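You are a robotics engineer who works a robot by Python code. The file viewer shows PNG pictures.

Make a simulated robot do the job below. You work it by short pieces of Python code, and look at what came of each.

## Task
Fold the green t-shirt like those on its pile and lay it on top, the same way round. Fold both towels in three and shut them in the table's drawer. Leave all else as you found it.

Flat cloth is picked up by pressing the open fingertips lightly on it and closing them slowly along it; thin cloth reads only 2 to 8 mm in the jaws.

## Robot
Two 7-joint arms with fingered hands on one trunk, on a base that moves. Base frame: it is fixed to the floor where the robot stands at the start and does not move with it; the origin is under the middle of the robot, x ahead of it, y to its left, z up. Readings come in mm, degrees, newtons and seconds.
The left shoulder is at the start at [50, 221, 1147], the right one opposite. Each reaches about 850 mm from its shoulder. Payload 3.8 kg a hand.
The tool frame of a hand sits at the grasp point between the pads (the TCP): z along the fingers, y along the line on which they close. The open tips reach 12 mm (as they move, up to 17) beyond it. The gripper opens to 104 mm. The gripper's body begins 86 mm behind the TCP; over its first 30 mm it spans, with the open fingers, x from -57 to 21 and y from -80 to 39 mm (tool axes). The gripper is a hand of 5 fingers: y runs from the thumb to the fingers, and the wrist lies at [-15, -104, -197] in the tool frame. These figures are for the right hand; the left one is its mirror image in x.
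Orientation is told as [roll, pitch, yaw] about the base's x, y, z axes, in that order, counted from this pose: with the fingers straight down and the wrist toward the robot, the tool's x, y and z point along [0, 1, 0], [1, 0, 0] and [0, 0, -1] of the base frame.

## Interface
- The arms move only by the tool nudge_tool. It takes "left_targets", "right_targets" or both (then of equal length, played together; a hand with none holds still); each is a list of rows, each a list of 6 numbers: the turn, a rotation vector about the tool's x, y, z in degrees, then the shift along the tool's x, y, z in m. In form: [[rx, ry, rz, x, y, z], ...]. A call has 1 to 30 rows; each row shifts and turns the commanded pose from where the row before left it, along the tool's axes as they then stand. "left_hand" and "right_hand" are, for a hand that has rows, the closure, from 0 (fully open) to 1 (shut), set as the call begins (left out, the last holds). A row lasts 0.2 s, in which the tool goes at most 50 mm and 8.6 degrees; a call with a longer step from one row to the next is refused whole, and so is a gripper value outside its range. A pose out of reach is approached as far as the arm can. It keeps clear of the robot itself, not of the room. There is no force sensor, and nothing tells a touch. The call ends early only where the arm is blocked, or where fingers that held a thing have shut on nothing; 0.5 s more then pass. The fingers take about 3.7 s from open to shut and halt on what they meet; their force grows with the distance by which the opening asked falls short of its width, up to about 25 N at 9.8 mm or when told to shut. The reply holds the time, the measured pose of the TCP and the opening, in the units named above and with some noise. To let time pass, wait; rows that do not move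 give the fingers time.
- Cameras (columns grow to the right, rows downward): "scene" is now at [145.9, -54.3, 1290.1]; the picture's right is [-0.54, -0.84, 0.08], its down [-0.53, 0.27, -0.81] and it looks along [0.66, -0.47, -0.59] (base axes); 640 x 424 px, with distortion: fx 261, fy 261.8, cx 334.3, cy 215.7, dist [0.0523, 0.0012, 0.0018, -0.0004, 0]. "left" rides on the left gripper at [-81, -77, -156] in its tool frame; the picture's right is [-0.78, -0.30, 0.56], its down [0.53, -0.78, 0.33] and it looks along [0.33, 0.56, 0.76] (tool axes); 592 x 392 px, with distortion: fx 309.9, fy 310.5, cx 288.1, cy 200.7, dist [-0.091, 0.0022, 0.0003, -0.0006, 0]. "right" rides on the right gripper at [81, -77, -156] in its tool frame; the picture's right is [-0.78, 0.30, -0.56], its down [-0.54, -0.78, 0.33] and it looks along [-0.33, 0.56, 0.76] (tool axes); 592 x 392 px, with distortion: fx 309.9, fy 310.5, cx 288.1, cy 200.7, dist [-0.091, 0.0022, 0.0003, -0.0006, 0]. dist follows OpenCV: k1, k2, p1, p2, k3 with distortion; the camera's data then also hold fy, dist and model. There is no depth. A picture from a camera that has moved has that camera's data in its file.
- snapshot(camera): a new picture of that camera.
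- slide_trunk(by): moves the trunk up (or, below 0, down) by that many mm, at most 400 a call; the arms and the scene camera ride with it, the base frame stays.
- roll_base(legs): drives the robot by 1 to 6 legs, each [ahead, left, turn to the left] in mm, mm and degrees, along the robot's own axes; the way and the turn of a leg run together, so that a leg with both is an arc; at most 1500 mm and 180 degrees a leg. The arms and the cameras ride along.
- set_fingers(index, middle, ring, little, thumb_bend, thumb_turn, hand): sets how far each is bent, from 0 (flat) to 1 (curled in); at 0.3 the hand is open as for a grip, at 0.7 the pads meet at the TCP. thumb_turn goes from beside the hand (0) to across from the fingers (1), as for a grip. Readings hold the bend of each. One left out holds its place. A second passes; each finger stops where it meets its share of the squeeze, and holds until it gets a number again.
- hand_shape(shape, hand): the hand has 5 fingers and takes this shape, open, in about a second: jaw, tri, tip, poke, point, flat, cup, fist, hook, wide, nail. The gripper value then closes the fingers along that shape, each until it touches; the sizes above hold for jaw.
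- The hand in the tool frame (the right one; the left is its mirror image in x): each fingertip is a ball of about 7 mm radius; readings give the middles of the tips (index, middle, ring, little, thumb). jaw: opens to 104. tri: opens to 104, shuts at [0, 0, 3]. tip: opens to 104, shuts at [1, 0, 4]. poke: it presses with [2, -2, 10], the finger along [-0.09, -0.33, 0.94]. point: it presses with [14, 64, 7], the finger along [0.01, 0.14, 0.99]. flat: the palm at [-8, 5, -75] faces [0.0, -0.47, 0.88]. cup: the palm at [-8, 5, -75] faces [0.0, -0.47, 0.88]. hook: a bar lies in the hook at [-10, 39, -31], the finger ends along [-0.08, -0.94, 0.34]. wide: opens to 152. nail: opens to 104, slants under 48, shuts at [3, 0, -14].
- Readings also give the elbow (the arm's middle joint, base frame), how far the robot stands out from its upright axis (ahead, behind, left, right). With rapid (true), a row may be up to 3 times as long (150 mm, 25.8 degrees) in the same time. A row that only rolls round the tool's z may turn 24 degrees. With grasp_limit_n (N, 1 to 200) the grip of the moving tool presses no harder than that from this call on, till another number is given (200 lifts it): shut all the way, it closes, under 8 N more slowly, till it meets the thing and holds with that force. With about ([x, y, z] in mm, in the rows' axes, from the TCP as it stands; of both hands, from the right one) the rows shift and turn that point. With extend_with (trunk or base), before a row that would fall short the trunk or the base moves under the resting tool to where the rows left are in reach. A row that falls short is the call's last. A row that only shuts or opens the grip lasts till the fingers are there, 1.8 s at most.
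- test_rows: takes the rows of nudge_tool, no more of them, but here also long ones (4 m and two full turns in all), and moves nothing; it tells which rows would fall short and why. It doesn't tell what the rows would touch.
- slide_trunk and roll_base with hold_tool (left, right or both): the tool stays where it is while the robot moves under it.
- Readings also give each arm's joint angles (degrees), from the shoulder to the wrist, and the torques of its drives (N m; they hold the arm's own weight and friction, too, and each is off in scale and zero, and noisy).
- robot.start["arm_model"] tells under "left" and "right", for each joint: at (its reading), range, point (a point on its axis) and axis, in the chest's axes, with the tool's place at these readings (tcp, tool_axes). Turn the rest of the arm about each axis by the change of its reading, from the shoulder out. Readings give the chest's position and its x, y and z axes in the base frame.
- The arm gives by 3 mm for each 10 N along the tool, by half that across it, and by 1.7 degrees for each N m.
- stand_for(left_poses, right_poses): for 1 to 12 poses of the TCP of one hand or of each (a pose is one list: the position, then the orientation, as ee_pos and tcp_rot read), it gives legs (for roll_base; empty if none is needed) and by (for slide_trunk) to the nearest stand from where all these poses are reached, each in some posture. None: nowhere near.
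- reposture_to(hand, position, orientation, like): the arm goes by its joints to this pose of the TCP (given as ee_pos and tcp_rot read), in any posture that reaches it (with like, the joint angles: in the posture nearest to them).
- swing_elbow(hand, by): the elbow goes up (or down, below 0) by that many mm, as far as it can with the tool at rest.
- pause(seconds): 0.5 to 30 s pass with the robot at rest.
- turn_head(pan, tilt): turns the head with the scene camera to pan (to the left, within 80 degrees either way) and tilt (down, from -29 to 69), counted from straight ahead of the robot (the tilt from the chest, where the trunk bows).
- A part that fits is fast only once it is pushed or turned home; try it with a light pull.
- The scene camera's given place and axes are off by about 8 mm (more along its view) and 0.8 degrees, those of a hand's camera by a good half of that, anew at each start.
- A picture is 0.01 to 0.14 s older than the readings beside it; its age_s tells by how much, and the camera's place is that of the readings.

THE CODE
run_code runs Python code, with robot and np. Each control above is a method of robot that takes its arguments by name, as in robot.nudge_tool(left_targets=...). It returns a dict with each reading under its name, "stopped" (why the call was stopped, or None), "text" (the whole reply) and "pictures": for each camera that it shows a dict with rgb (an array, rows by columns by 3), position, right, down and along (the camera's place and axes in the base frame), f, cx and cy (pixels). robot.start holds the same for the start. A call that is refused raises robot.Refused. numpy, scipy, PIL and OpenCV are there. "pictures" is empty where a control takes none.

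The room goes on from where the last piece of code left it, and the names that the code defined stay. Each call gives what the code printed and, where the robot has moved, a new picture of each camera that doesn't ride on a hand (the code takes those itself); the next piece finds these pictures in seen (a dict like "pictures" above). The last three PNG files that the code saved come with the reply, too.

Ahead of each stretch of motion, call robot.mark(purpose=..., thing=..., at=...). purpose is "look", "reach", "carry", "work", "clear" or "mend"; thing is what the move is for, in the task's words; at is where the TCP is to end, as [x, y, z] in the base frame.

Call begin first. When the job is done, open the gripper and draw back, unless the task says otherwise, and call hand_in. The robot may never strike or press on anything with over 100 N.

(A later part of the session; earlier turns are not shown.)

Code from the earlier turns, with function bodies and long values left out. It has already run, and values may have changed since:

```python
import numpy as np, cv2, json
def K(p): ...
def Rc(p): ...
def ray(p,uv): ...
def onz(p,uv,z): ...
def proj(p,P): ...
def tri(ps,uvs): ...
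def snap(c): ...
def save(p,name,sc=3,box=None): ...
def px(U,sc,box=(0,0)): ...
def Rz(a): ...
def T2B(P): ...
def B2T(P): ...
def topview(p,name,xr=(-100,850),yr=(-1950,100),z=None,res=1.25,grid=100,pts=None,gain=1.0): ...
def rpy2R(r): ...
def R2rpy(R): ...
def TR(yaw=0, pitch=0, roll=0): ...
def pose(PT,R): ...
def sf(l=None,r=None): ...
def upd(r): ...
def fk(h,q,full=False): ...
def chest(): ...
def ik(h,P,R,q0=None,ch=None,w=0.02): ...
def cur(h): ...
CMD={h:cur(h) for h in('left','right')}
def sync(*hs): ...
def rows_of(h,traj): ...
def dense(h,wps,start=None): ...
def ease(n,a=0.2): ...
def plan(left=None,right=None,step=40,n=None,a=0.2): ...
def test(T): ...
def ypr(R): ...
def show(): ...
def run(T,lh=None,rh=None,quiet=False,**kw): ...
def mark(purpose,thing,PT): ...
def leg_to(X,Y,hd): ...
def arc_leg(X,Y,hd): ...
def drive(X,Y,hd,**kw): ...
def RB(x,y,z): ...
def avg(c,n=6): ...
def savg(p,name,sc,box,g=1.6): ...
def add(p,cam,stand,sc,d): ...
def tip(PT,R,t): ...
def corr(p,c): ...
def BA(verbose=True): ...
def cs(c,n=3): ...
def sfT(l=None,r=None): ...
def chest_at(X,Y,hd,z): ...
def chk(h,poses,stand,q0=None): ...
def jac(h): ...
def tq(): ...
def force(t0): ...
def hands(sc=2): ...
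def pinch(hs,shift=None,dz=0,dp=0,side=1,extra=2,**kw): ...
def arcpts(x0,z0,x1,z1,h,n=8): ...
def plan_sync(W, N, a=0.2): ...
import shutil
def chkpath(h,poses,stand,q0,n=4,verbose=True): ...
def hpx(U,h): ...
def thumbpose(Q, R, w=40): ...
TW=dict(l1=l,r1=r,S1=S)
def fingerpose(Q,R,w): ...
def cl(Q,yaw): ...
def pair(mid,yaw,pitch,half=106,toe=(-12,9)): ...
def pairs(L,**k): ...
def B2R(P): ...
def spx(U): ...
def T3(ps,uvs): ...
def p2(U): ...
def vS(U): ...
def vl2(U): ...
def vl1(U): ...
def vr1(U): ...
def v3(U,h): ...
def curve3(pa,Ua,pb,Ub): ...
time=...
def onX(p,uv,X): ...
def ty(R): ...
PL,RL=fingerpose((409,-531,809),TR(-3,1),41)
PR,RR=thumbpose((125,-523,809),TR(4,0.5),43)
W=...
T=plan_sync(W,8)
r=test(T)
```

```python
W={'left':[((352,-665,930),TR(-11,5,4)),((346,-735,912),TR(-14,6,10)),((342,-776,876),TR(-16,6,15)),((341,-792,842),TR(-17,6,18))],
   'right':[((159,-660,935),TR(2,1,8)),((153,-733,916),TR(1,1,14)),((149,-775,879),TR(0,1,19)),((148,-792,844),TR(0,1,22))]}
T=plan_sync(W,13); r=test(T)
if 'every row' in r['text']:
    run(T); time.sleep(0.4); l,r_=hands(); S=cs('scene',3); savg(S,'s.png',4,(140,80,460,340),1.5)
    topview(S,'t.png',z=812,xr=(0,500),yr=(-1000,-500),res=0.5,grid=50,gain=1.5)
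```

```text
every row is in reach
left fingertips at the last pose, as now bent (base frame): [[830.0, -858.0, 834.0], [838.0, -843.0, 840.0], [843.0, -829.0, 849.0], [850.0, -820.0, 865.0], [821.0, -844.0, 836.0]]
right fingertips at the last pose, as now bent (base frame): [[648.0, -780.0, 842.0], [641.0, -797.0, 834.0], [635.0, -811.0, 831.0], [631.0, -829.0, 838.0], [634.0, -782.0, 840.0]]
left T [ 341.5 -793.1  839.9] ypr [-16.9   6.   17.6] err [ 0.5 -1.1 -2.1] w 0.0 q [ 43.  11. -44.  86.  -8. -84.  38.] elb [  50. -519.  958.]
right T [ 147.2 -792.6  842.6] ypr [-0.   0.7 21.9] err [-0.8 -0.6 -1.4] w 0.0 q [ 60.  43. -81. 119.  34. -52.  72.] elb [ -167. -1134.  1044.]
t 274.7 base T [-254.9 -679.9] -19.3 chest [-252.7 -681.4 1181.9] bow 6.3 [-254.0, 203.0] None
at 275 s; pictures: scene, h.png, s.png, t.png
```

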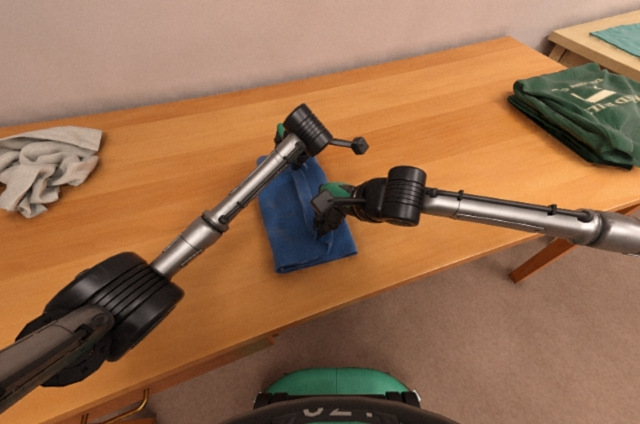

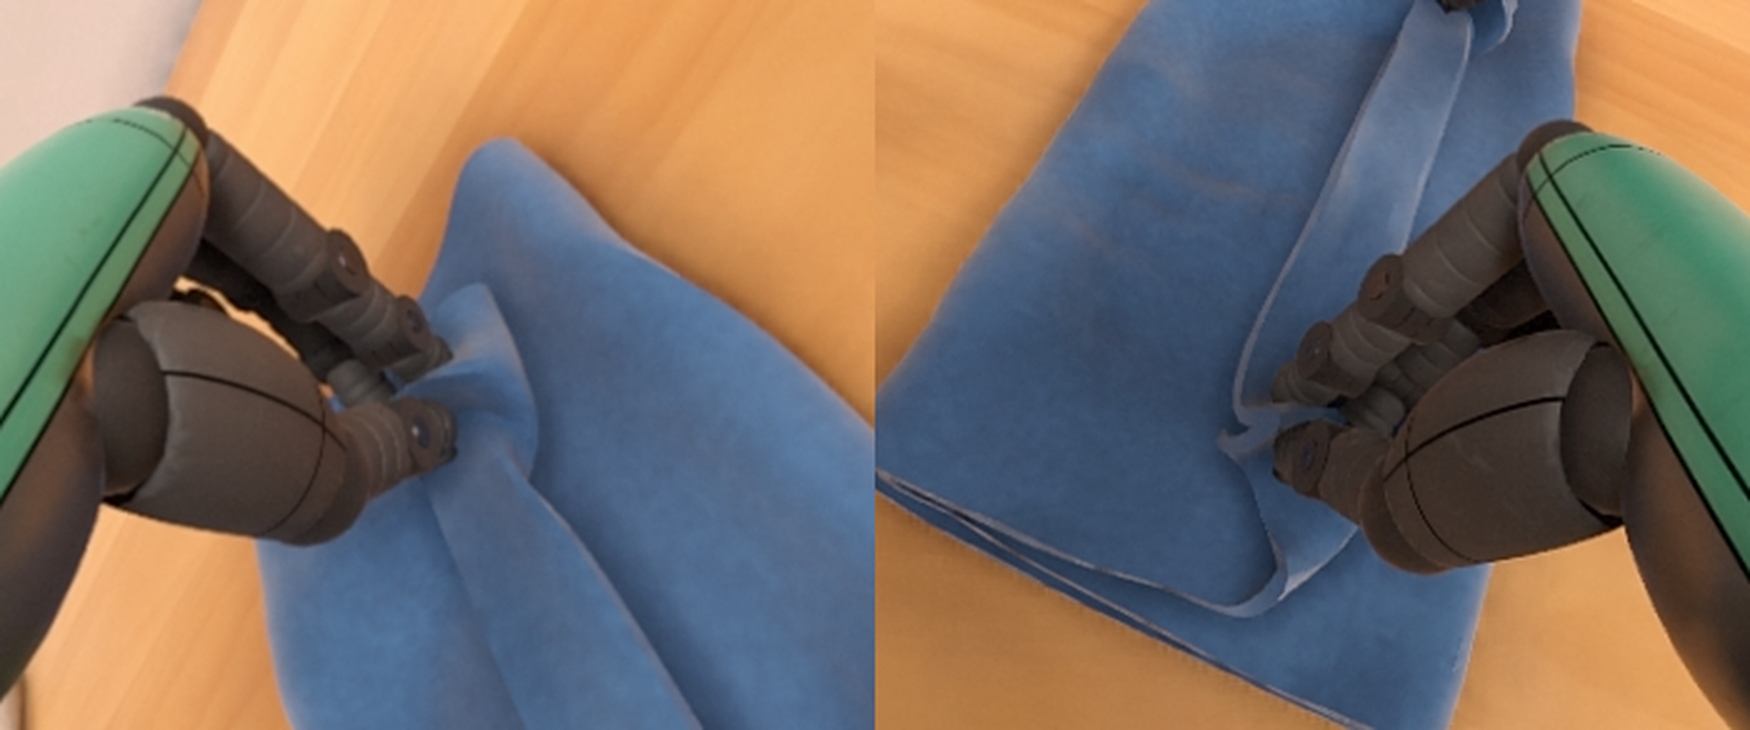

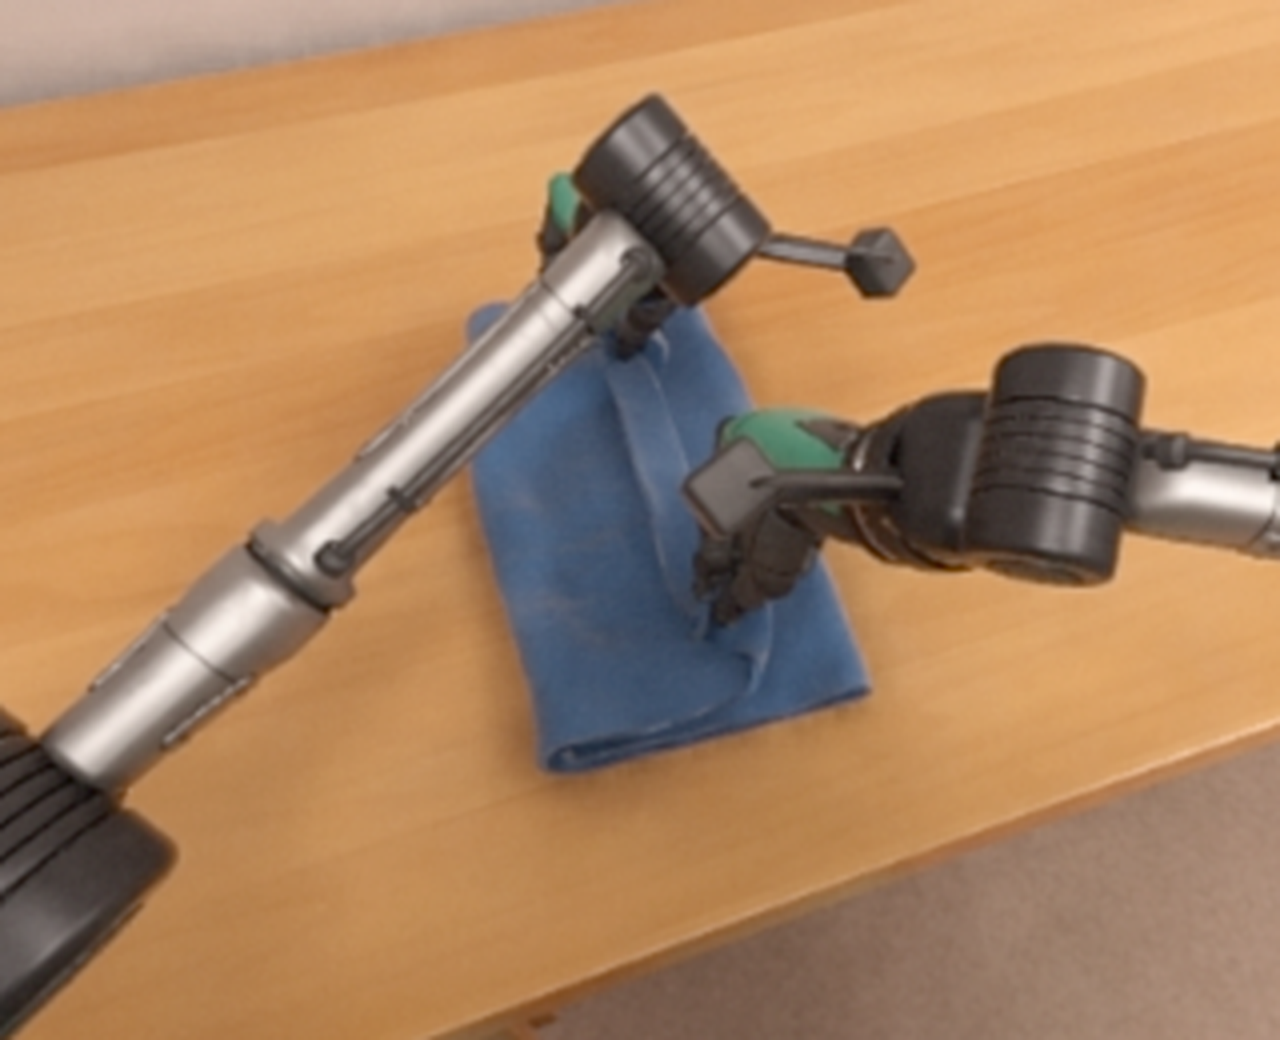

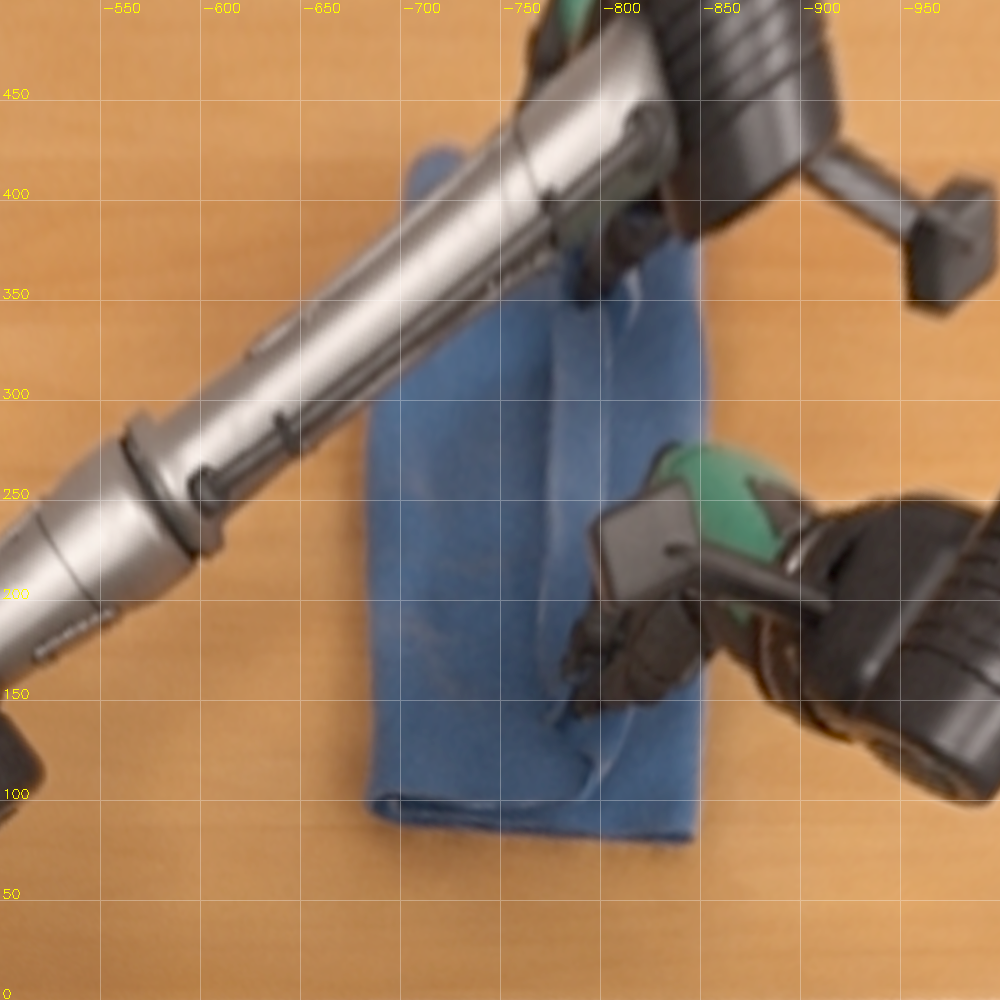

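```python
PL,RL=CMD['left']; PR,RR=CMD['right']
mark('work','blue towel',PL+[0,20,4])
run(plan_sync({'left':[(PL+[0,20,4],RL)],'right':[(PR+[0,8,2],RR)]},3),quiet=True)
S=cs('scene',3); topview(S,'t0.png',z=812,xr=(0,500),yr=(-1000,-500),res=0.5,grid=50,gain=1.5)
PL,RL=CMD['left']; PR,RR=CMD['right']; n=7
T={'left':[(PL+ty(RL)*16*(i+1)/n+np.array([0,-2,4])*(i+1)/n,RL) for i in range(n)],'right':[(PR-ty(RR)*16*(i+1)/n+np.array([0,-2,4])*(i+1)/n,RR) for i in range(n)]}
mark('clear','blue towel',(350,-830,905))
run(T,lh=0.6,rh=0.6,quiet=True)
l,r_=hands(); shutil.copy('h.png','h0.png')
W={'left':[((356,-805,862),TR(-18,6,14)),((350,-830,905),TR(-22,6,5))],'right':[((132,-815,860),TR(0,1,18)),((130,-845,905),TR(0,2,8))]}
T=plan_sync(W,7); r=test(T)
if 'every row' in r['text']:
    run(T); time.sleep(0.5)
    S=cs('scene',4); topview(S,'t.png',z=812,xr=(0,500),yr=(-1000,-500),res=0.5,grid=50,gain=1.5); hands()
```

```text
every row is in reach
left fingertips at the last pose, as now bent (base frame): [[842.0, -912.0, 902.0], [853.0, -899.0, 903.0], [863.0, -886.0, 909.0], [872.0, -877.0, 922.0], [803.0, -871.0, 897.0]]
right fingertips at the last pose, as now bent (base frame): [[639.0, -834.0, 902.0], [633.0, -850.0, 899.0], [629.0, -866.0, 900.0], [624.0, -883.0, 911.0], [583.0, -821.0, 900.0]]
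left T [ 350.8 -830.9  903.5] ypr [-21.7   6.1   4.8] err [ 0.8 -0.9 -1.5] w 42.6 q [ 49.  12. -40.  88.   7. -82.  35.] elb [  75. -518.  981.]
right T [ 129.3 -845.7  903.6] ypr [-0.2  2.1  8. ] err [-0.7 -0.7 -1.4] w 42.2 q [ 69.  48. -80. 130.  38. -68.  68.] elb [ -173. -1156.  1084.]
t 279.5 base T [-254.9 -679.9] -19.3 chest [-252.6 -681.5 1181.8] bow 6.3 [-254.0, 203.0] None
at 279 s; pictures: scene, h0.png, t.png, h.png
```

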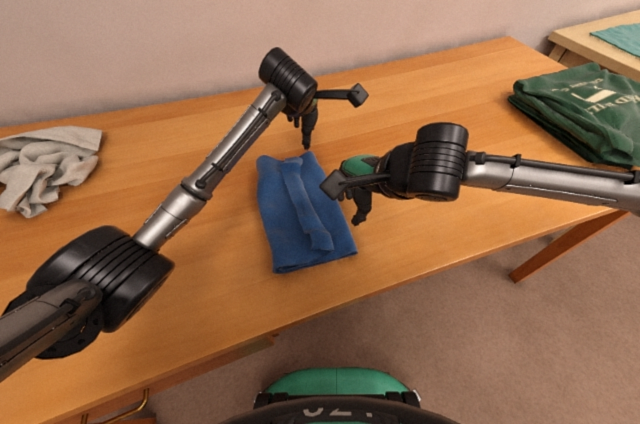

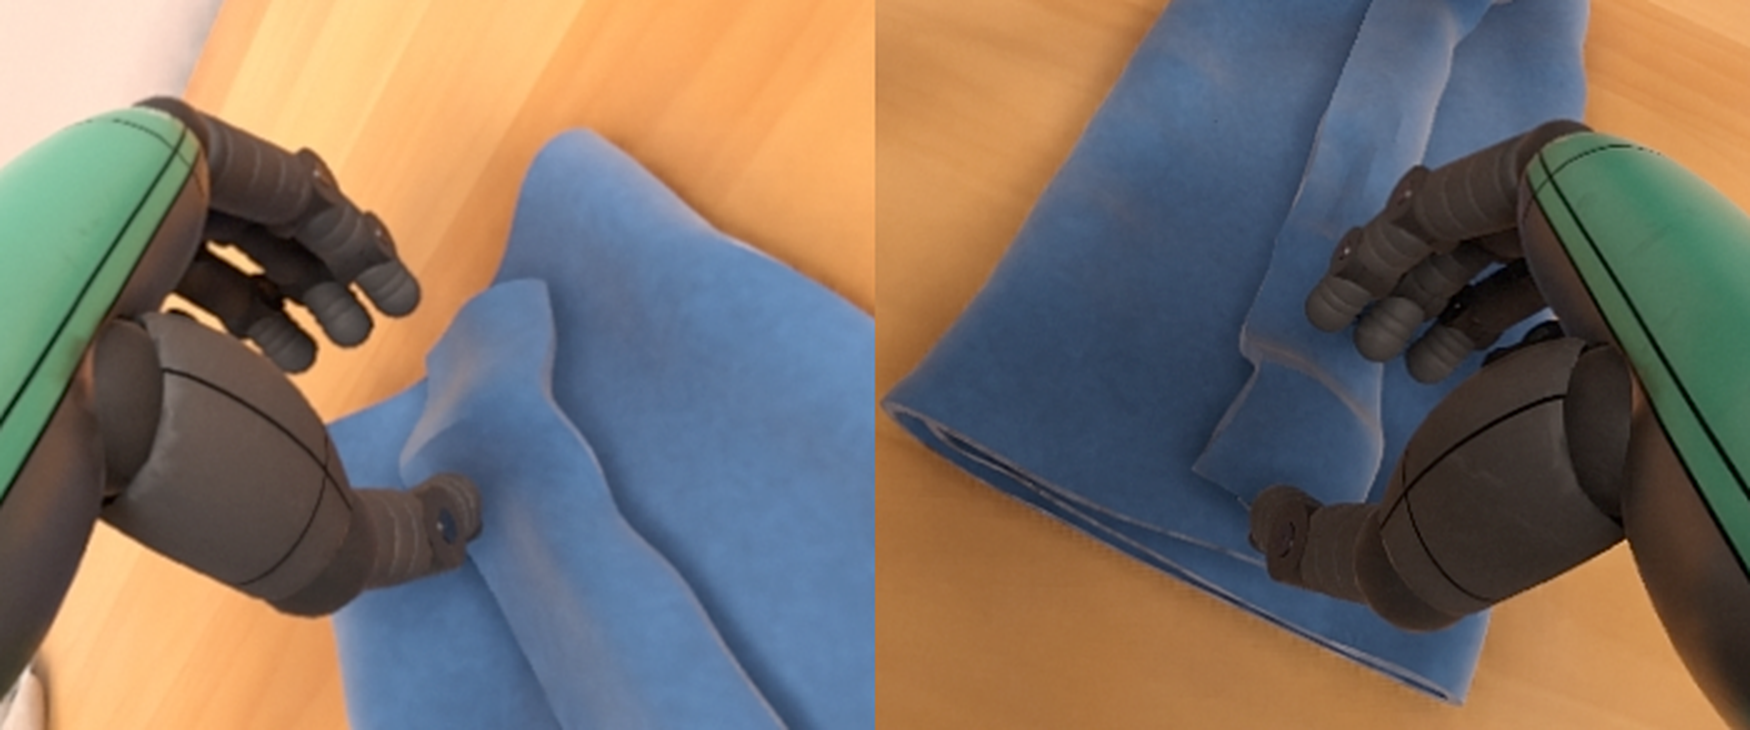

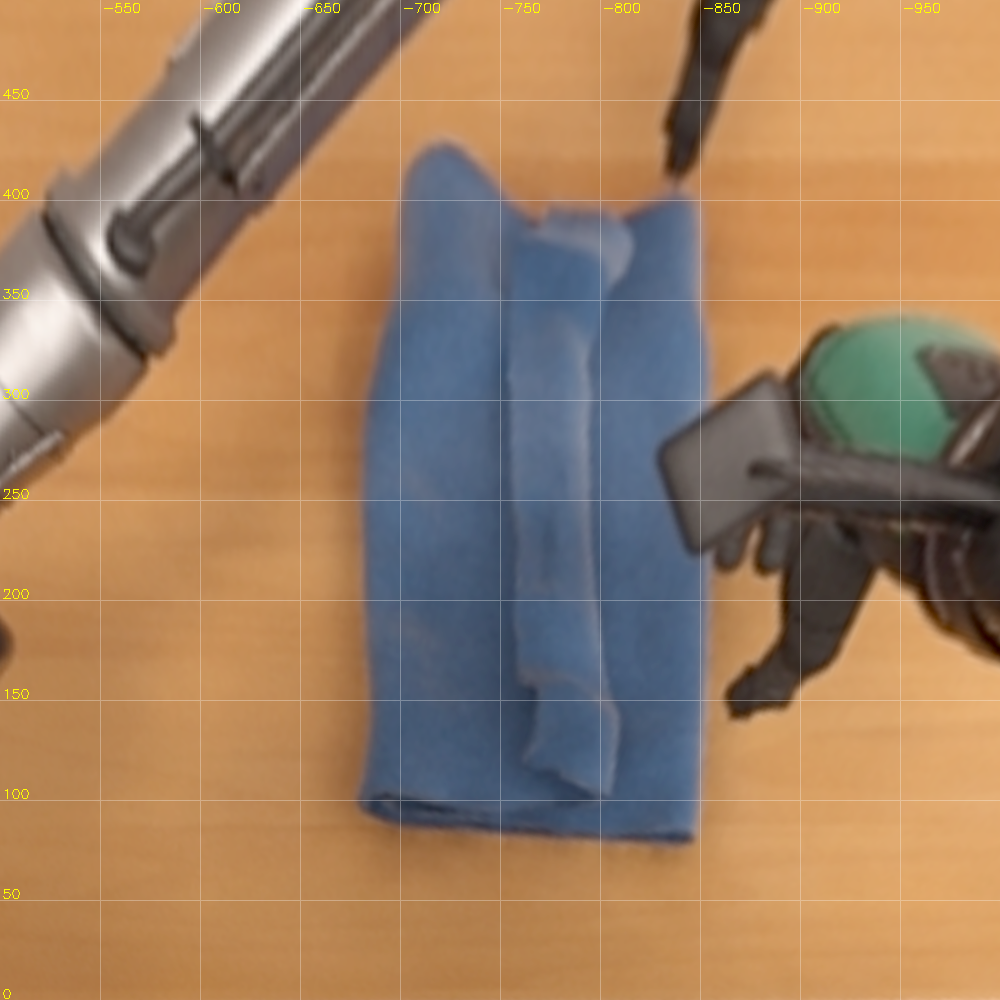

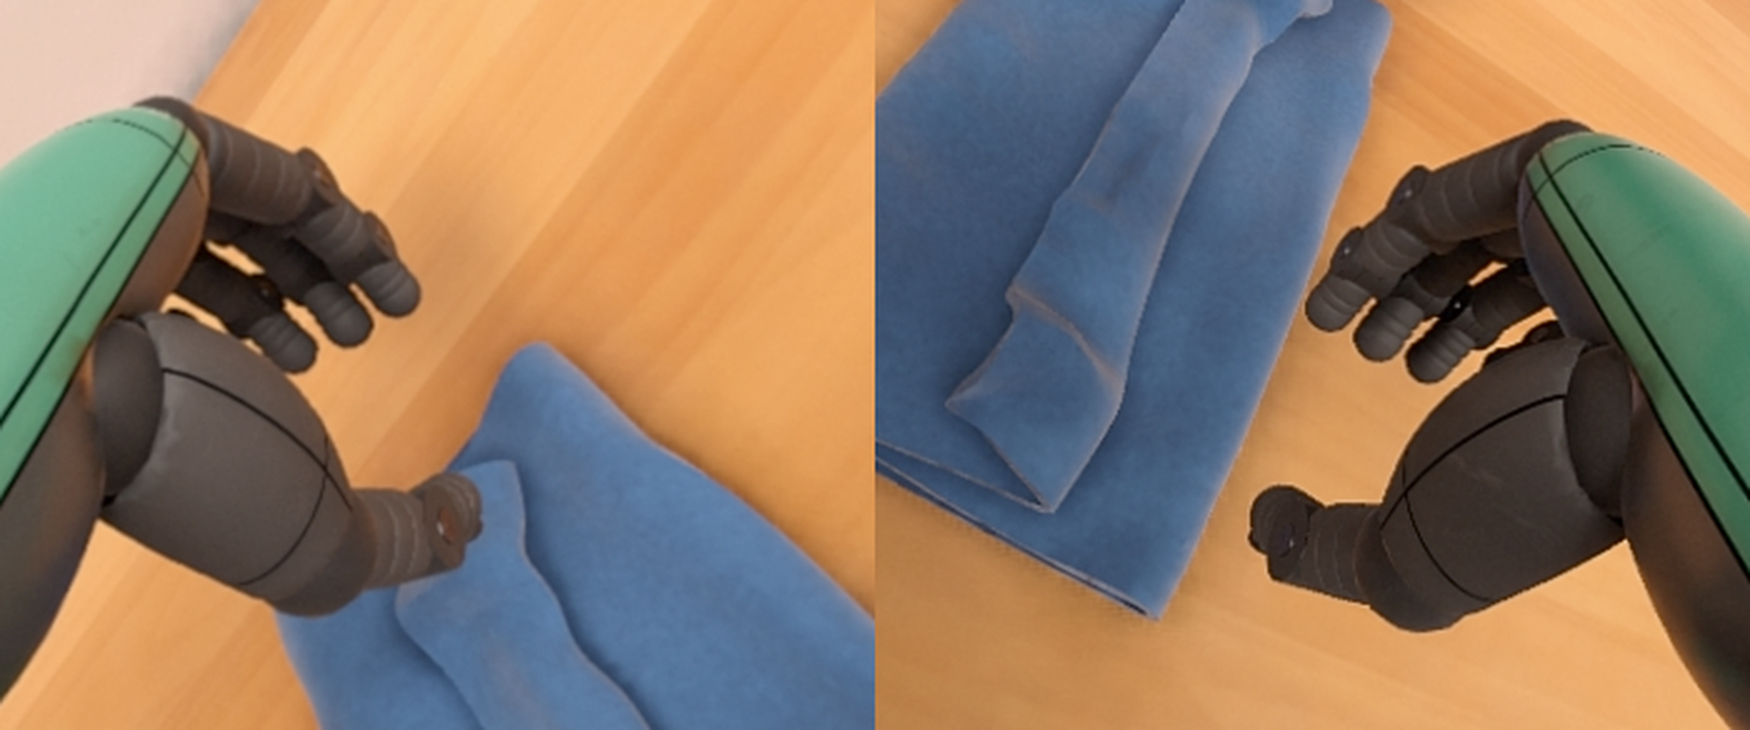

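```python
S=cs('scene',6); r_=cs('right',4); l=cs('left',4); TW['S14']=S; TW['r14']=r_; TW['l14']=l
savg(S,'s.png',10,(245,140,375,285),1.7); savg(r_,'r.png',4,(60,60,360,370),1.6); savg(l,'l.png',5,(210,210,490,392),1.5)
```

```text
at 279 s; pictures: s.png, r.png, l.png
```

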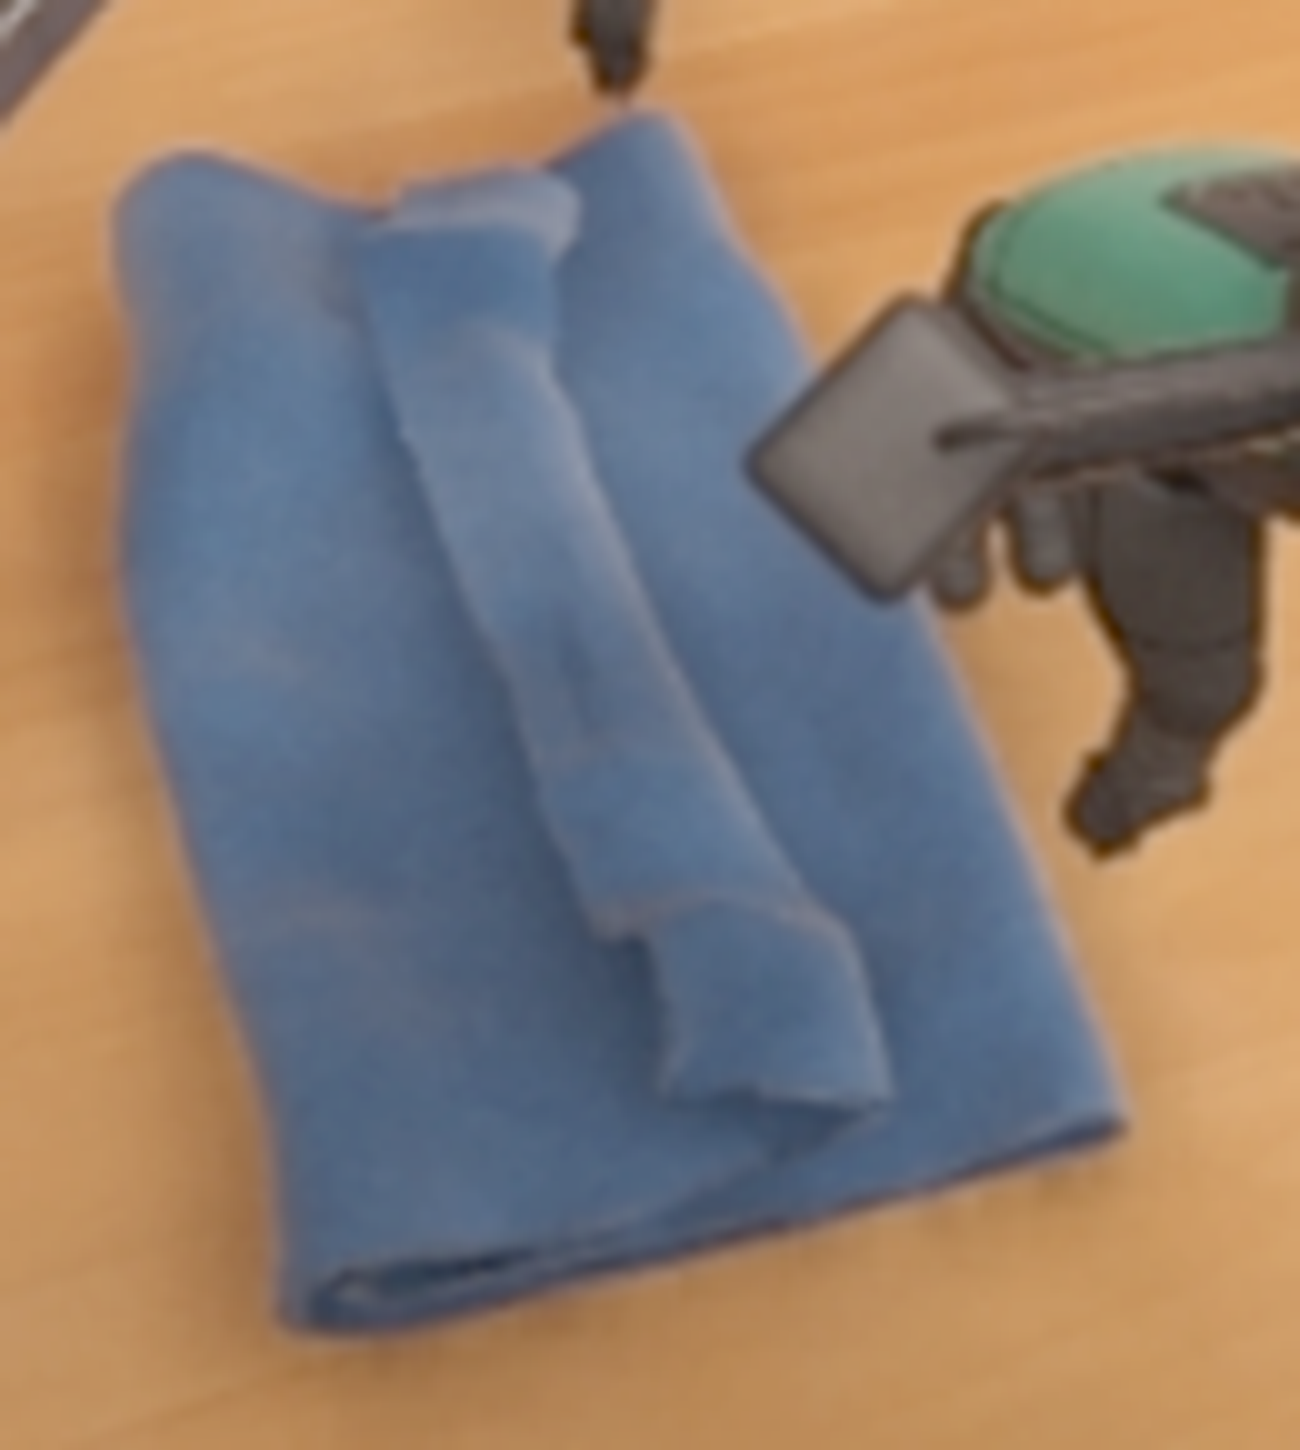

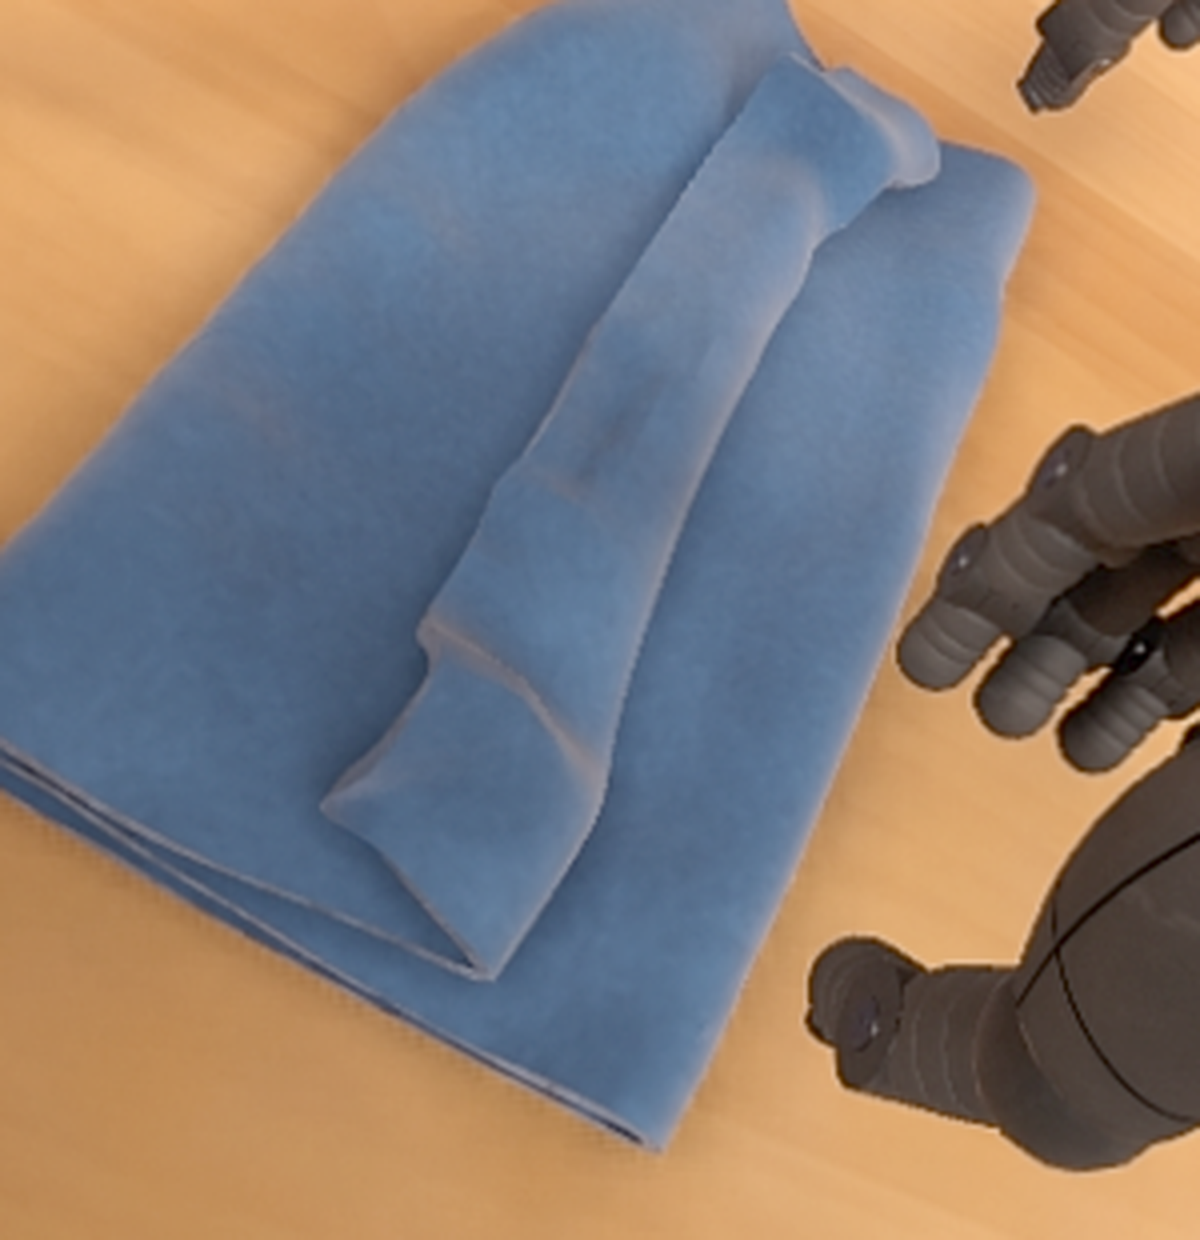

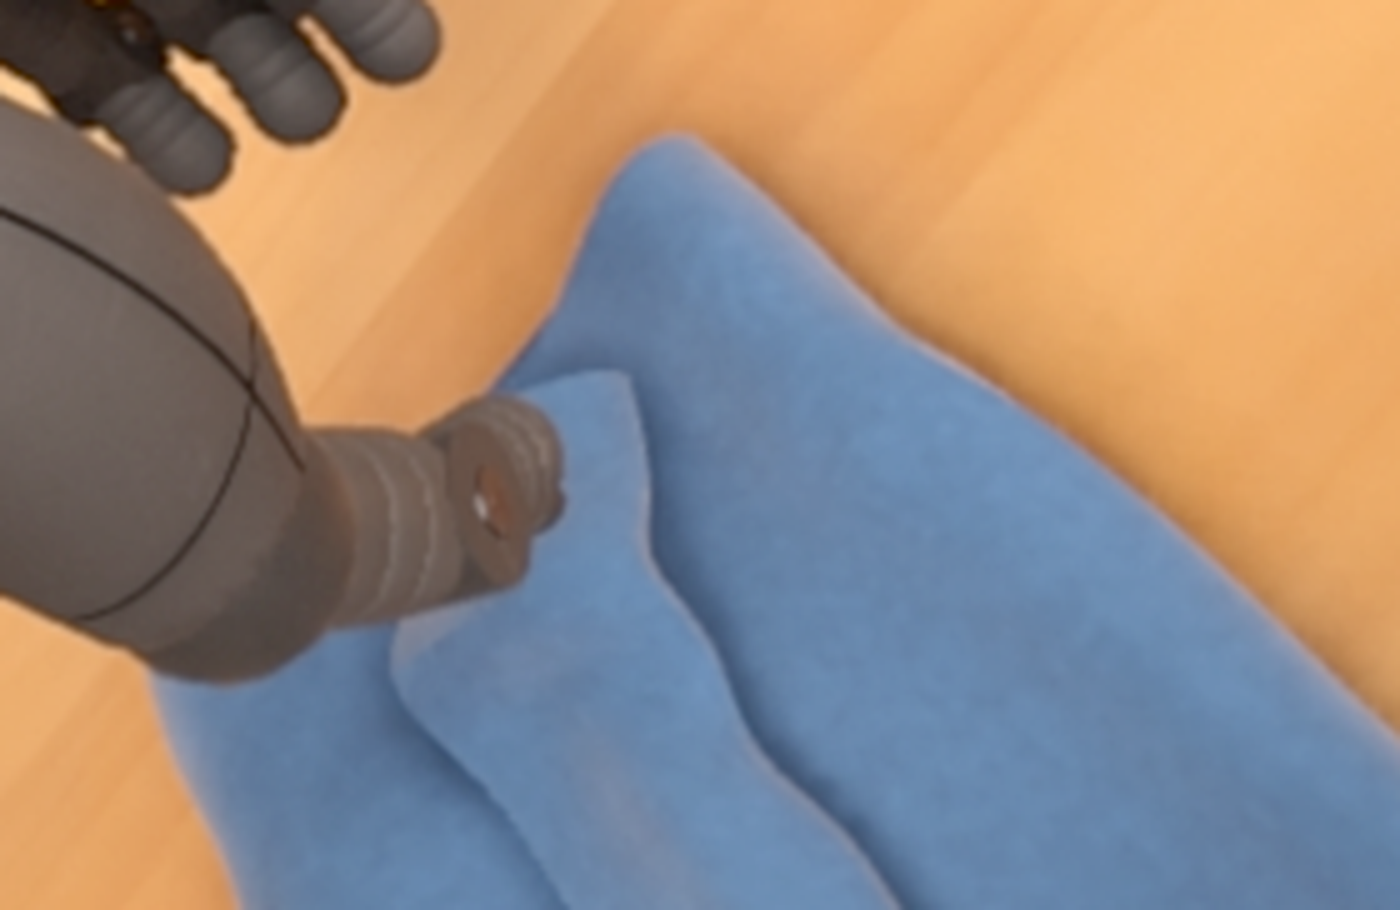

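```python
s_=lambda u:px(u,10,(245,140)); rr=lambda u:px(u,4,(60,60)); ll=lambda u:px(u,5,(210,210))
for n,a,b in (('near tip',(660,1095),(322,808)),('near ridge',(595,930),(420,635)),('near fold',(888,1103),(490,980)),('F1 corner',(1125,1130),(660,1150)),('far ridge',(355,235),(793,55)),('far tip',(400,190),(845,68)),('mid',(540,765),(515,467))):
    P,e=T3([S,r_],[s_(a),rr(b)]); print(n,P.round(),e)
for n,a,b in (('far ridge',(392,665),(793,55)),('far fold',(625,372),(935,140)),('F1 far',(680,135),(1025,165))):
    P,e=T3([l,r_],[ll(a),rr(b)]); print(n,P.round(),e)
curve3(l,[ll(u) for u in [(400,700),(480,780),(560,900)]],r_,[rr(u) for u in [(793,55),(700,170),(600,325),(515,467)]])
```

```text
near tip [ 113. -761.  822.] [0.7, 0.7]
near ridge [ 152. -759.  825.] [1.2, 1.2]
near fold [  99. -803.  818.] [0.6, 0.6]
F1 corner [  85. -850.  800.] [0.9, 0.9]
far ridge [ 365. -759.  829.] [1.3, 1.3]
far tip [ 386. -774.  821.] [0.9, 0.9]
mid [ 194. -758.  828.] [0.0, 0.0]
far ridge [ 351. -761.  841.] [0.0, 0.0]
far fold [ 363. -813.  830.] [5.5, 5.5]
F1 far [ 390. -845.  820.] [6.6, 6.6]
[ 344. -761.  845.] 2 0.0
[ 331. -758.  833.] 27 0.0
[ 311. -756.  829.] 51 0.0
at 279 s; pictures: none, as the robot has not moved
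```

```python
RL=TR(-18,14,-6); RR=TR(0,14,-4)
def tp(X,Y,z,R): return thumbpose((X,Y,z),R,42.4)
pathL=[(338,-790,885),(338,-748,858),(338,-742,828),(338,-770,826),(337,-805,826),(336,-840,826),(335,-868,838),(330,-880,870)]
pathR=[(138,-795,885),(138,-748,852),(138,-741,824),(138,-770,822),(138,-805,822),(138,-840,821),(138,-868,830),(138,-880,865)]
W={'left':[tp(*p,RL) for p in pathL[:3]],'right':[tp(*p,RR) for p in pathR[:3]]}
T=plan_sync(W,9); r=test(T)
mark('mend','blue towel',W['left'][-1][0])
if 'every row' in r['text']:
    run(T); hands()
```

```text
every row is in reach
left fingertips at the last pose, as now bent (base frame): [[882.0, -841.0, 840.0], [892.0, -827.0, 838.0], [902.0, -813.0, 840.0], [911.0, -800.0, 850.0], [841.0, -803.0, 826.0]]
right fingertips at the last pose, as now bent (base frame): [[706.0, -748.0, 835.0], [700.0, -764.0, 836.0], [695.0, -779.0, 840.0], [688.0, -792.0, 854.0], [651.0, -735.0, 823.0]]
left T [ 364.1 -750.8  835.8] ypr [-17.5  14.   -6.2] err [ 0.3 -0.7 -2. ] w 42.6 q [ 30.  25. -31.  97.   9. -59.  40.] elb [  22. -426.  941.]
right T [ 163.8 -740.8  832.6] ypr [-0.3 13.6 -3.9] err [-1.3  0.  -1.2] w 41.8 q [ 65.  20. -95. 114.   6. -82.  80.] elb [  -87. -1053.  1027.]
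t 281.8 base T [-254.9 -679.9] -19.3 chest [-252.8 -681.5 1181.6] bow 6.3 [-254.0, 203.0] None
at 282 s; pictures: scene, h.png
```

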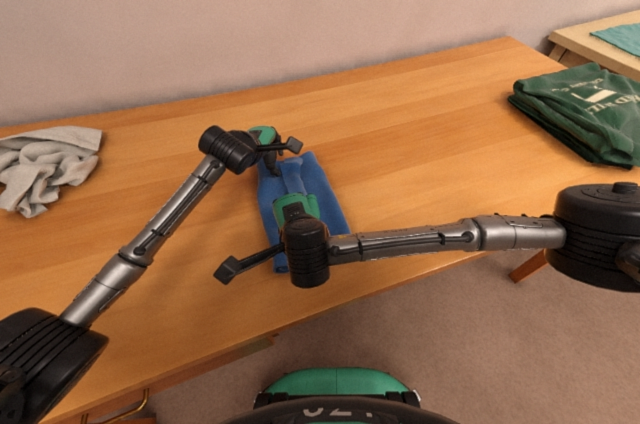

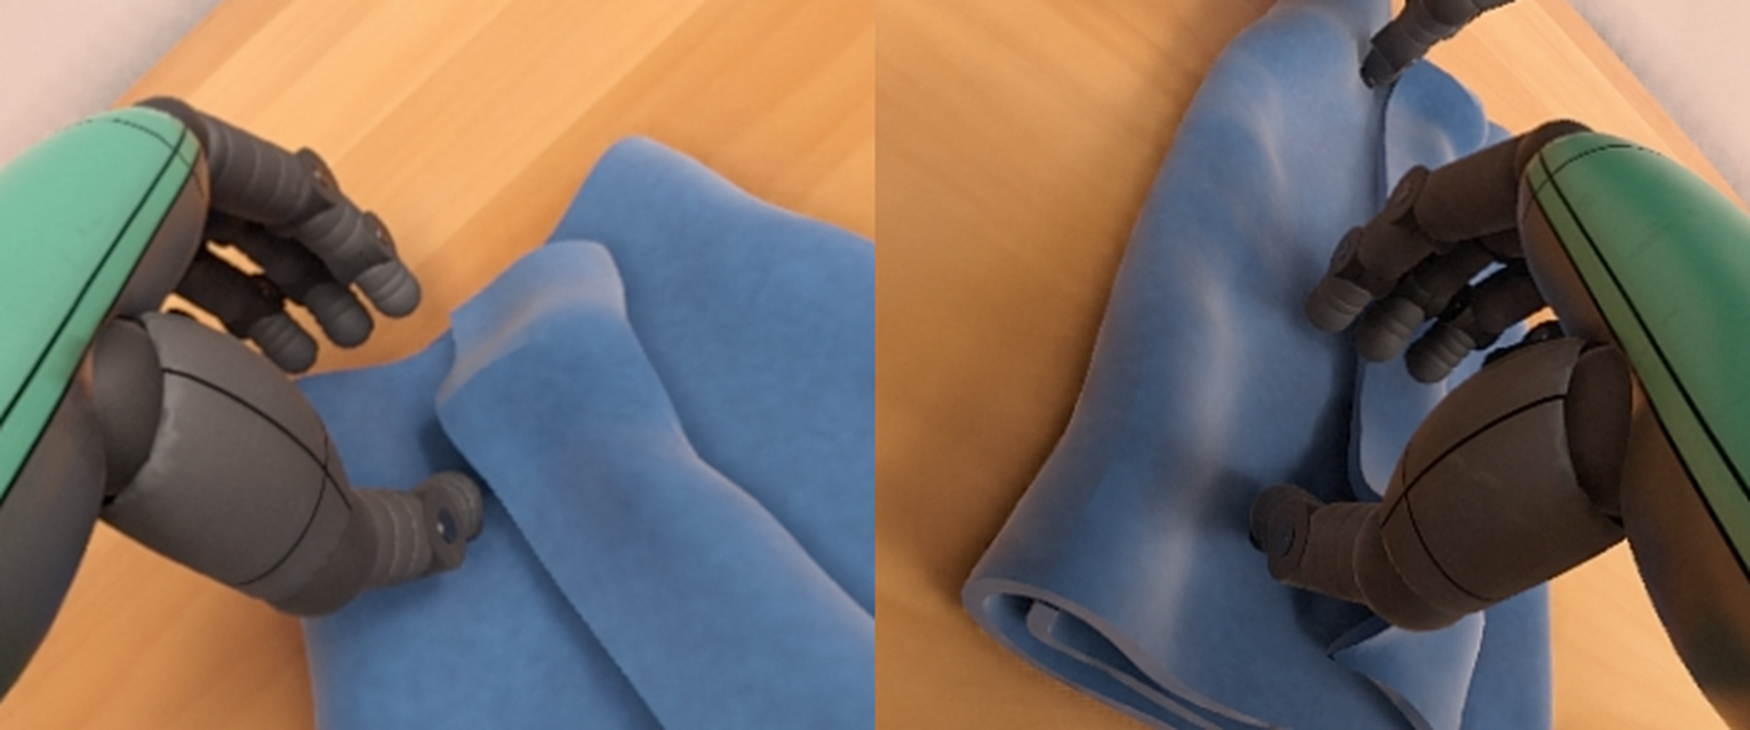

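```python
W={'left':[tp(*p,RL) for p in pathL[3:]],'right':[tp(*p,RR) for p in pathR[3:]]}
W['left'].append(tp(325,-880,905,RL)); W['right'].append(tp(138,-885,905,RR))
T=plan_sync(W,16); r=test(T)
mark('mend','blue towel',W['left'][-1][0])
if 'every row' in r['text']:
    run(T); time.sleep(0.5); hands(); S=cs('scene',5); topview(S,'t.png',z=812,xr=(0,500),yr=(-1000,-500),res=0.5,grid=50,gain=1.5); savg(S,'s.png',8,(245,140,385,285),1.7)
```

```text
every row is in reach
left fingertips at the last pose, as now bent (base frame): [[825.0, -967.0, 917.0], [836.0, -954.0, 915.0], [846.0, -939.0, 917.0], [854.0, -927.0, 928.0], [784.0, -929.0, 903.0]]
right fingertips at the last pose, as now bent (base frame): [[659.0, -884.0, 916.0], [653.0, -900.0, 917.0], [648.0, -915.0, 921.0], [640.0, -928.0, 935.0], [604.0, -871.0, 904.0]]
left T [ 352.2 -888.8  913.5] ypr [-17.5  14.   -6.3] err [ 1.3 -0.7 -1.3] w 42.6 q [ 50.  10. -44.  86.   5. -71.  49.] elb [  74. -530.  984.]
right T [ 164.5 -885.4  913.6] ypr [-0.3 13.7 -3.9] err [-0.7 -0.6 -1.2] w 42.6 q [ 76.  49. -89. 129.  22. -70.  71.] elb [ -167. -1159.  1104.]
t 285.5 base T [-254.9 -679.9] -19.3 chest [-252.7 -681.6 1182. ] bow 6.3 [-254.0, 203.0] None
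at 285 s; pictures: scene, h.png, t.png, s.png
```

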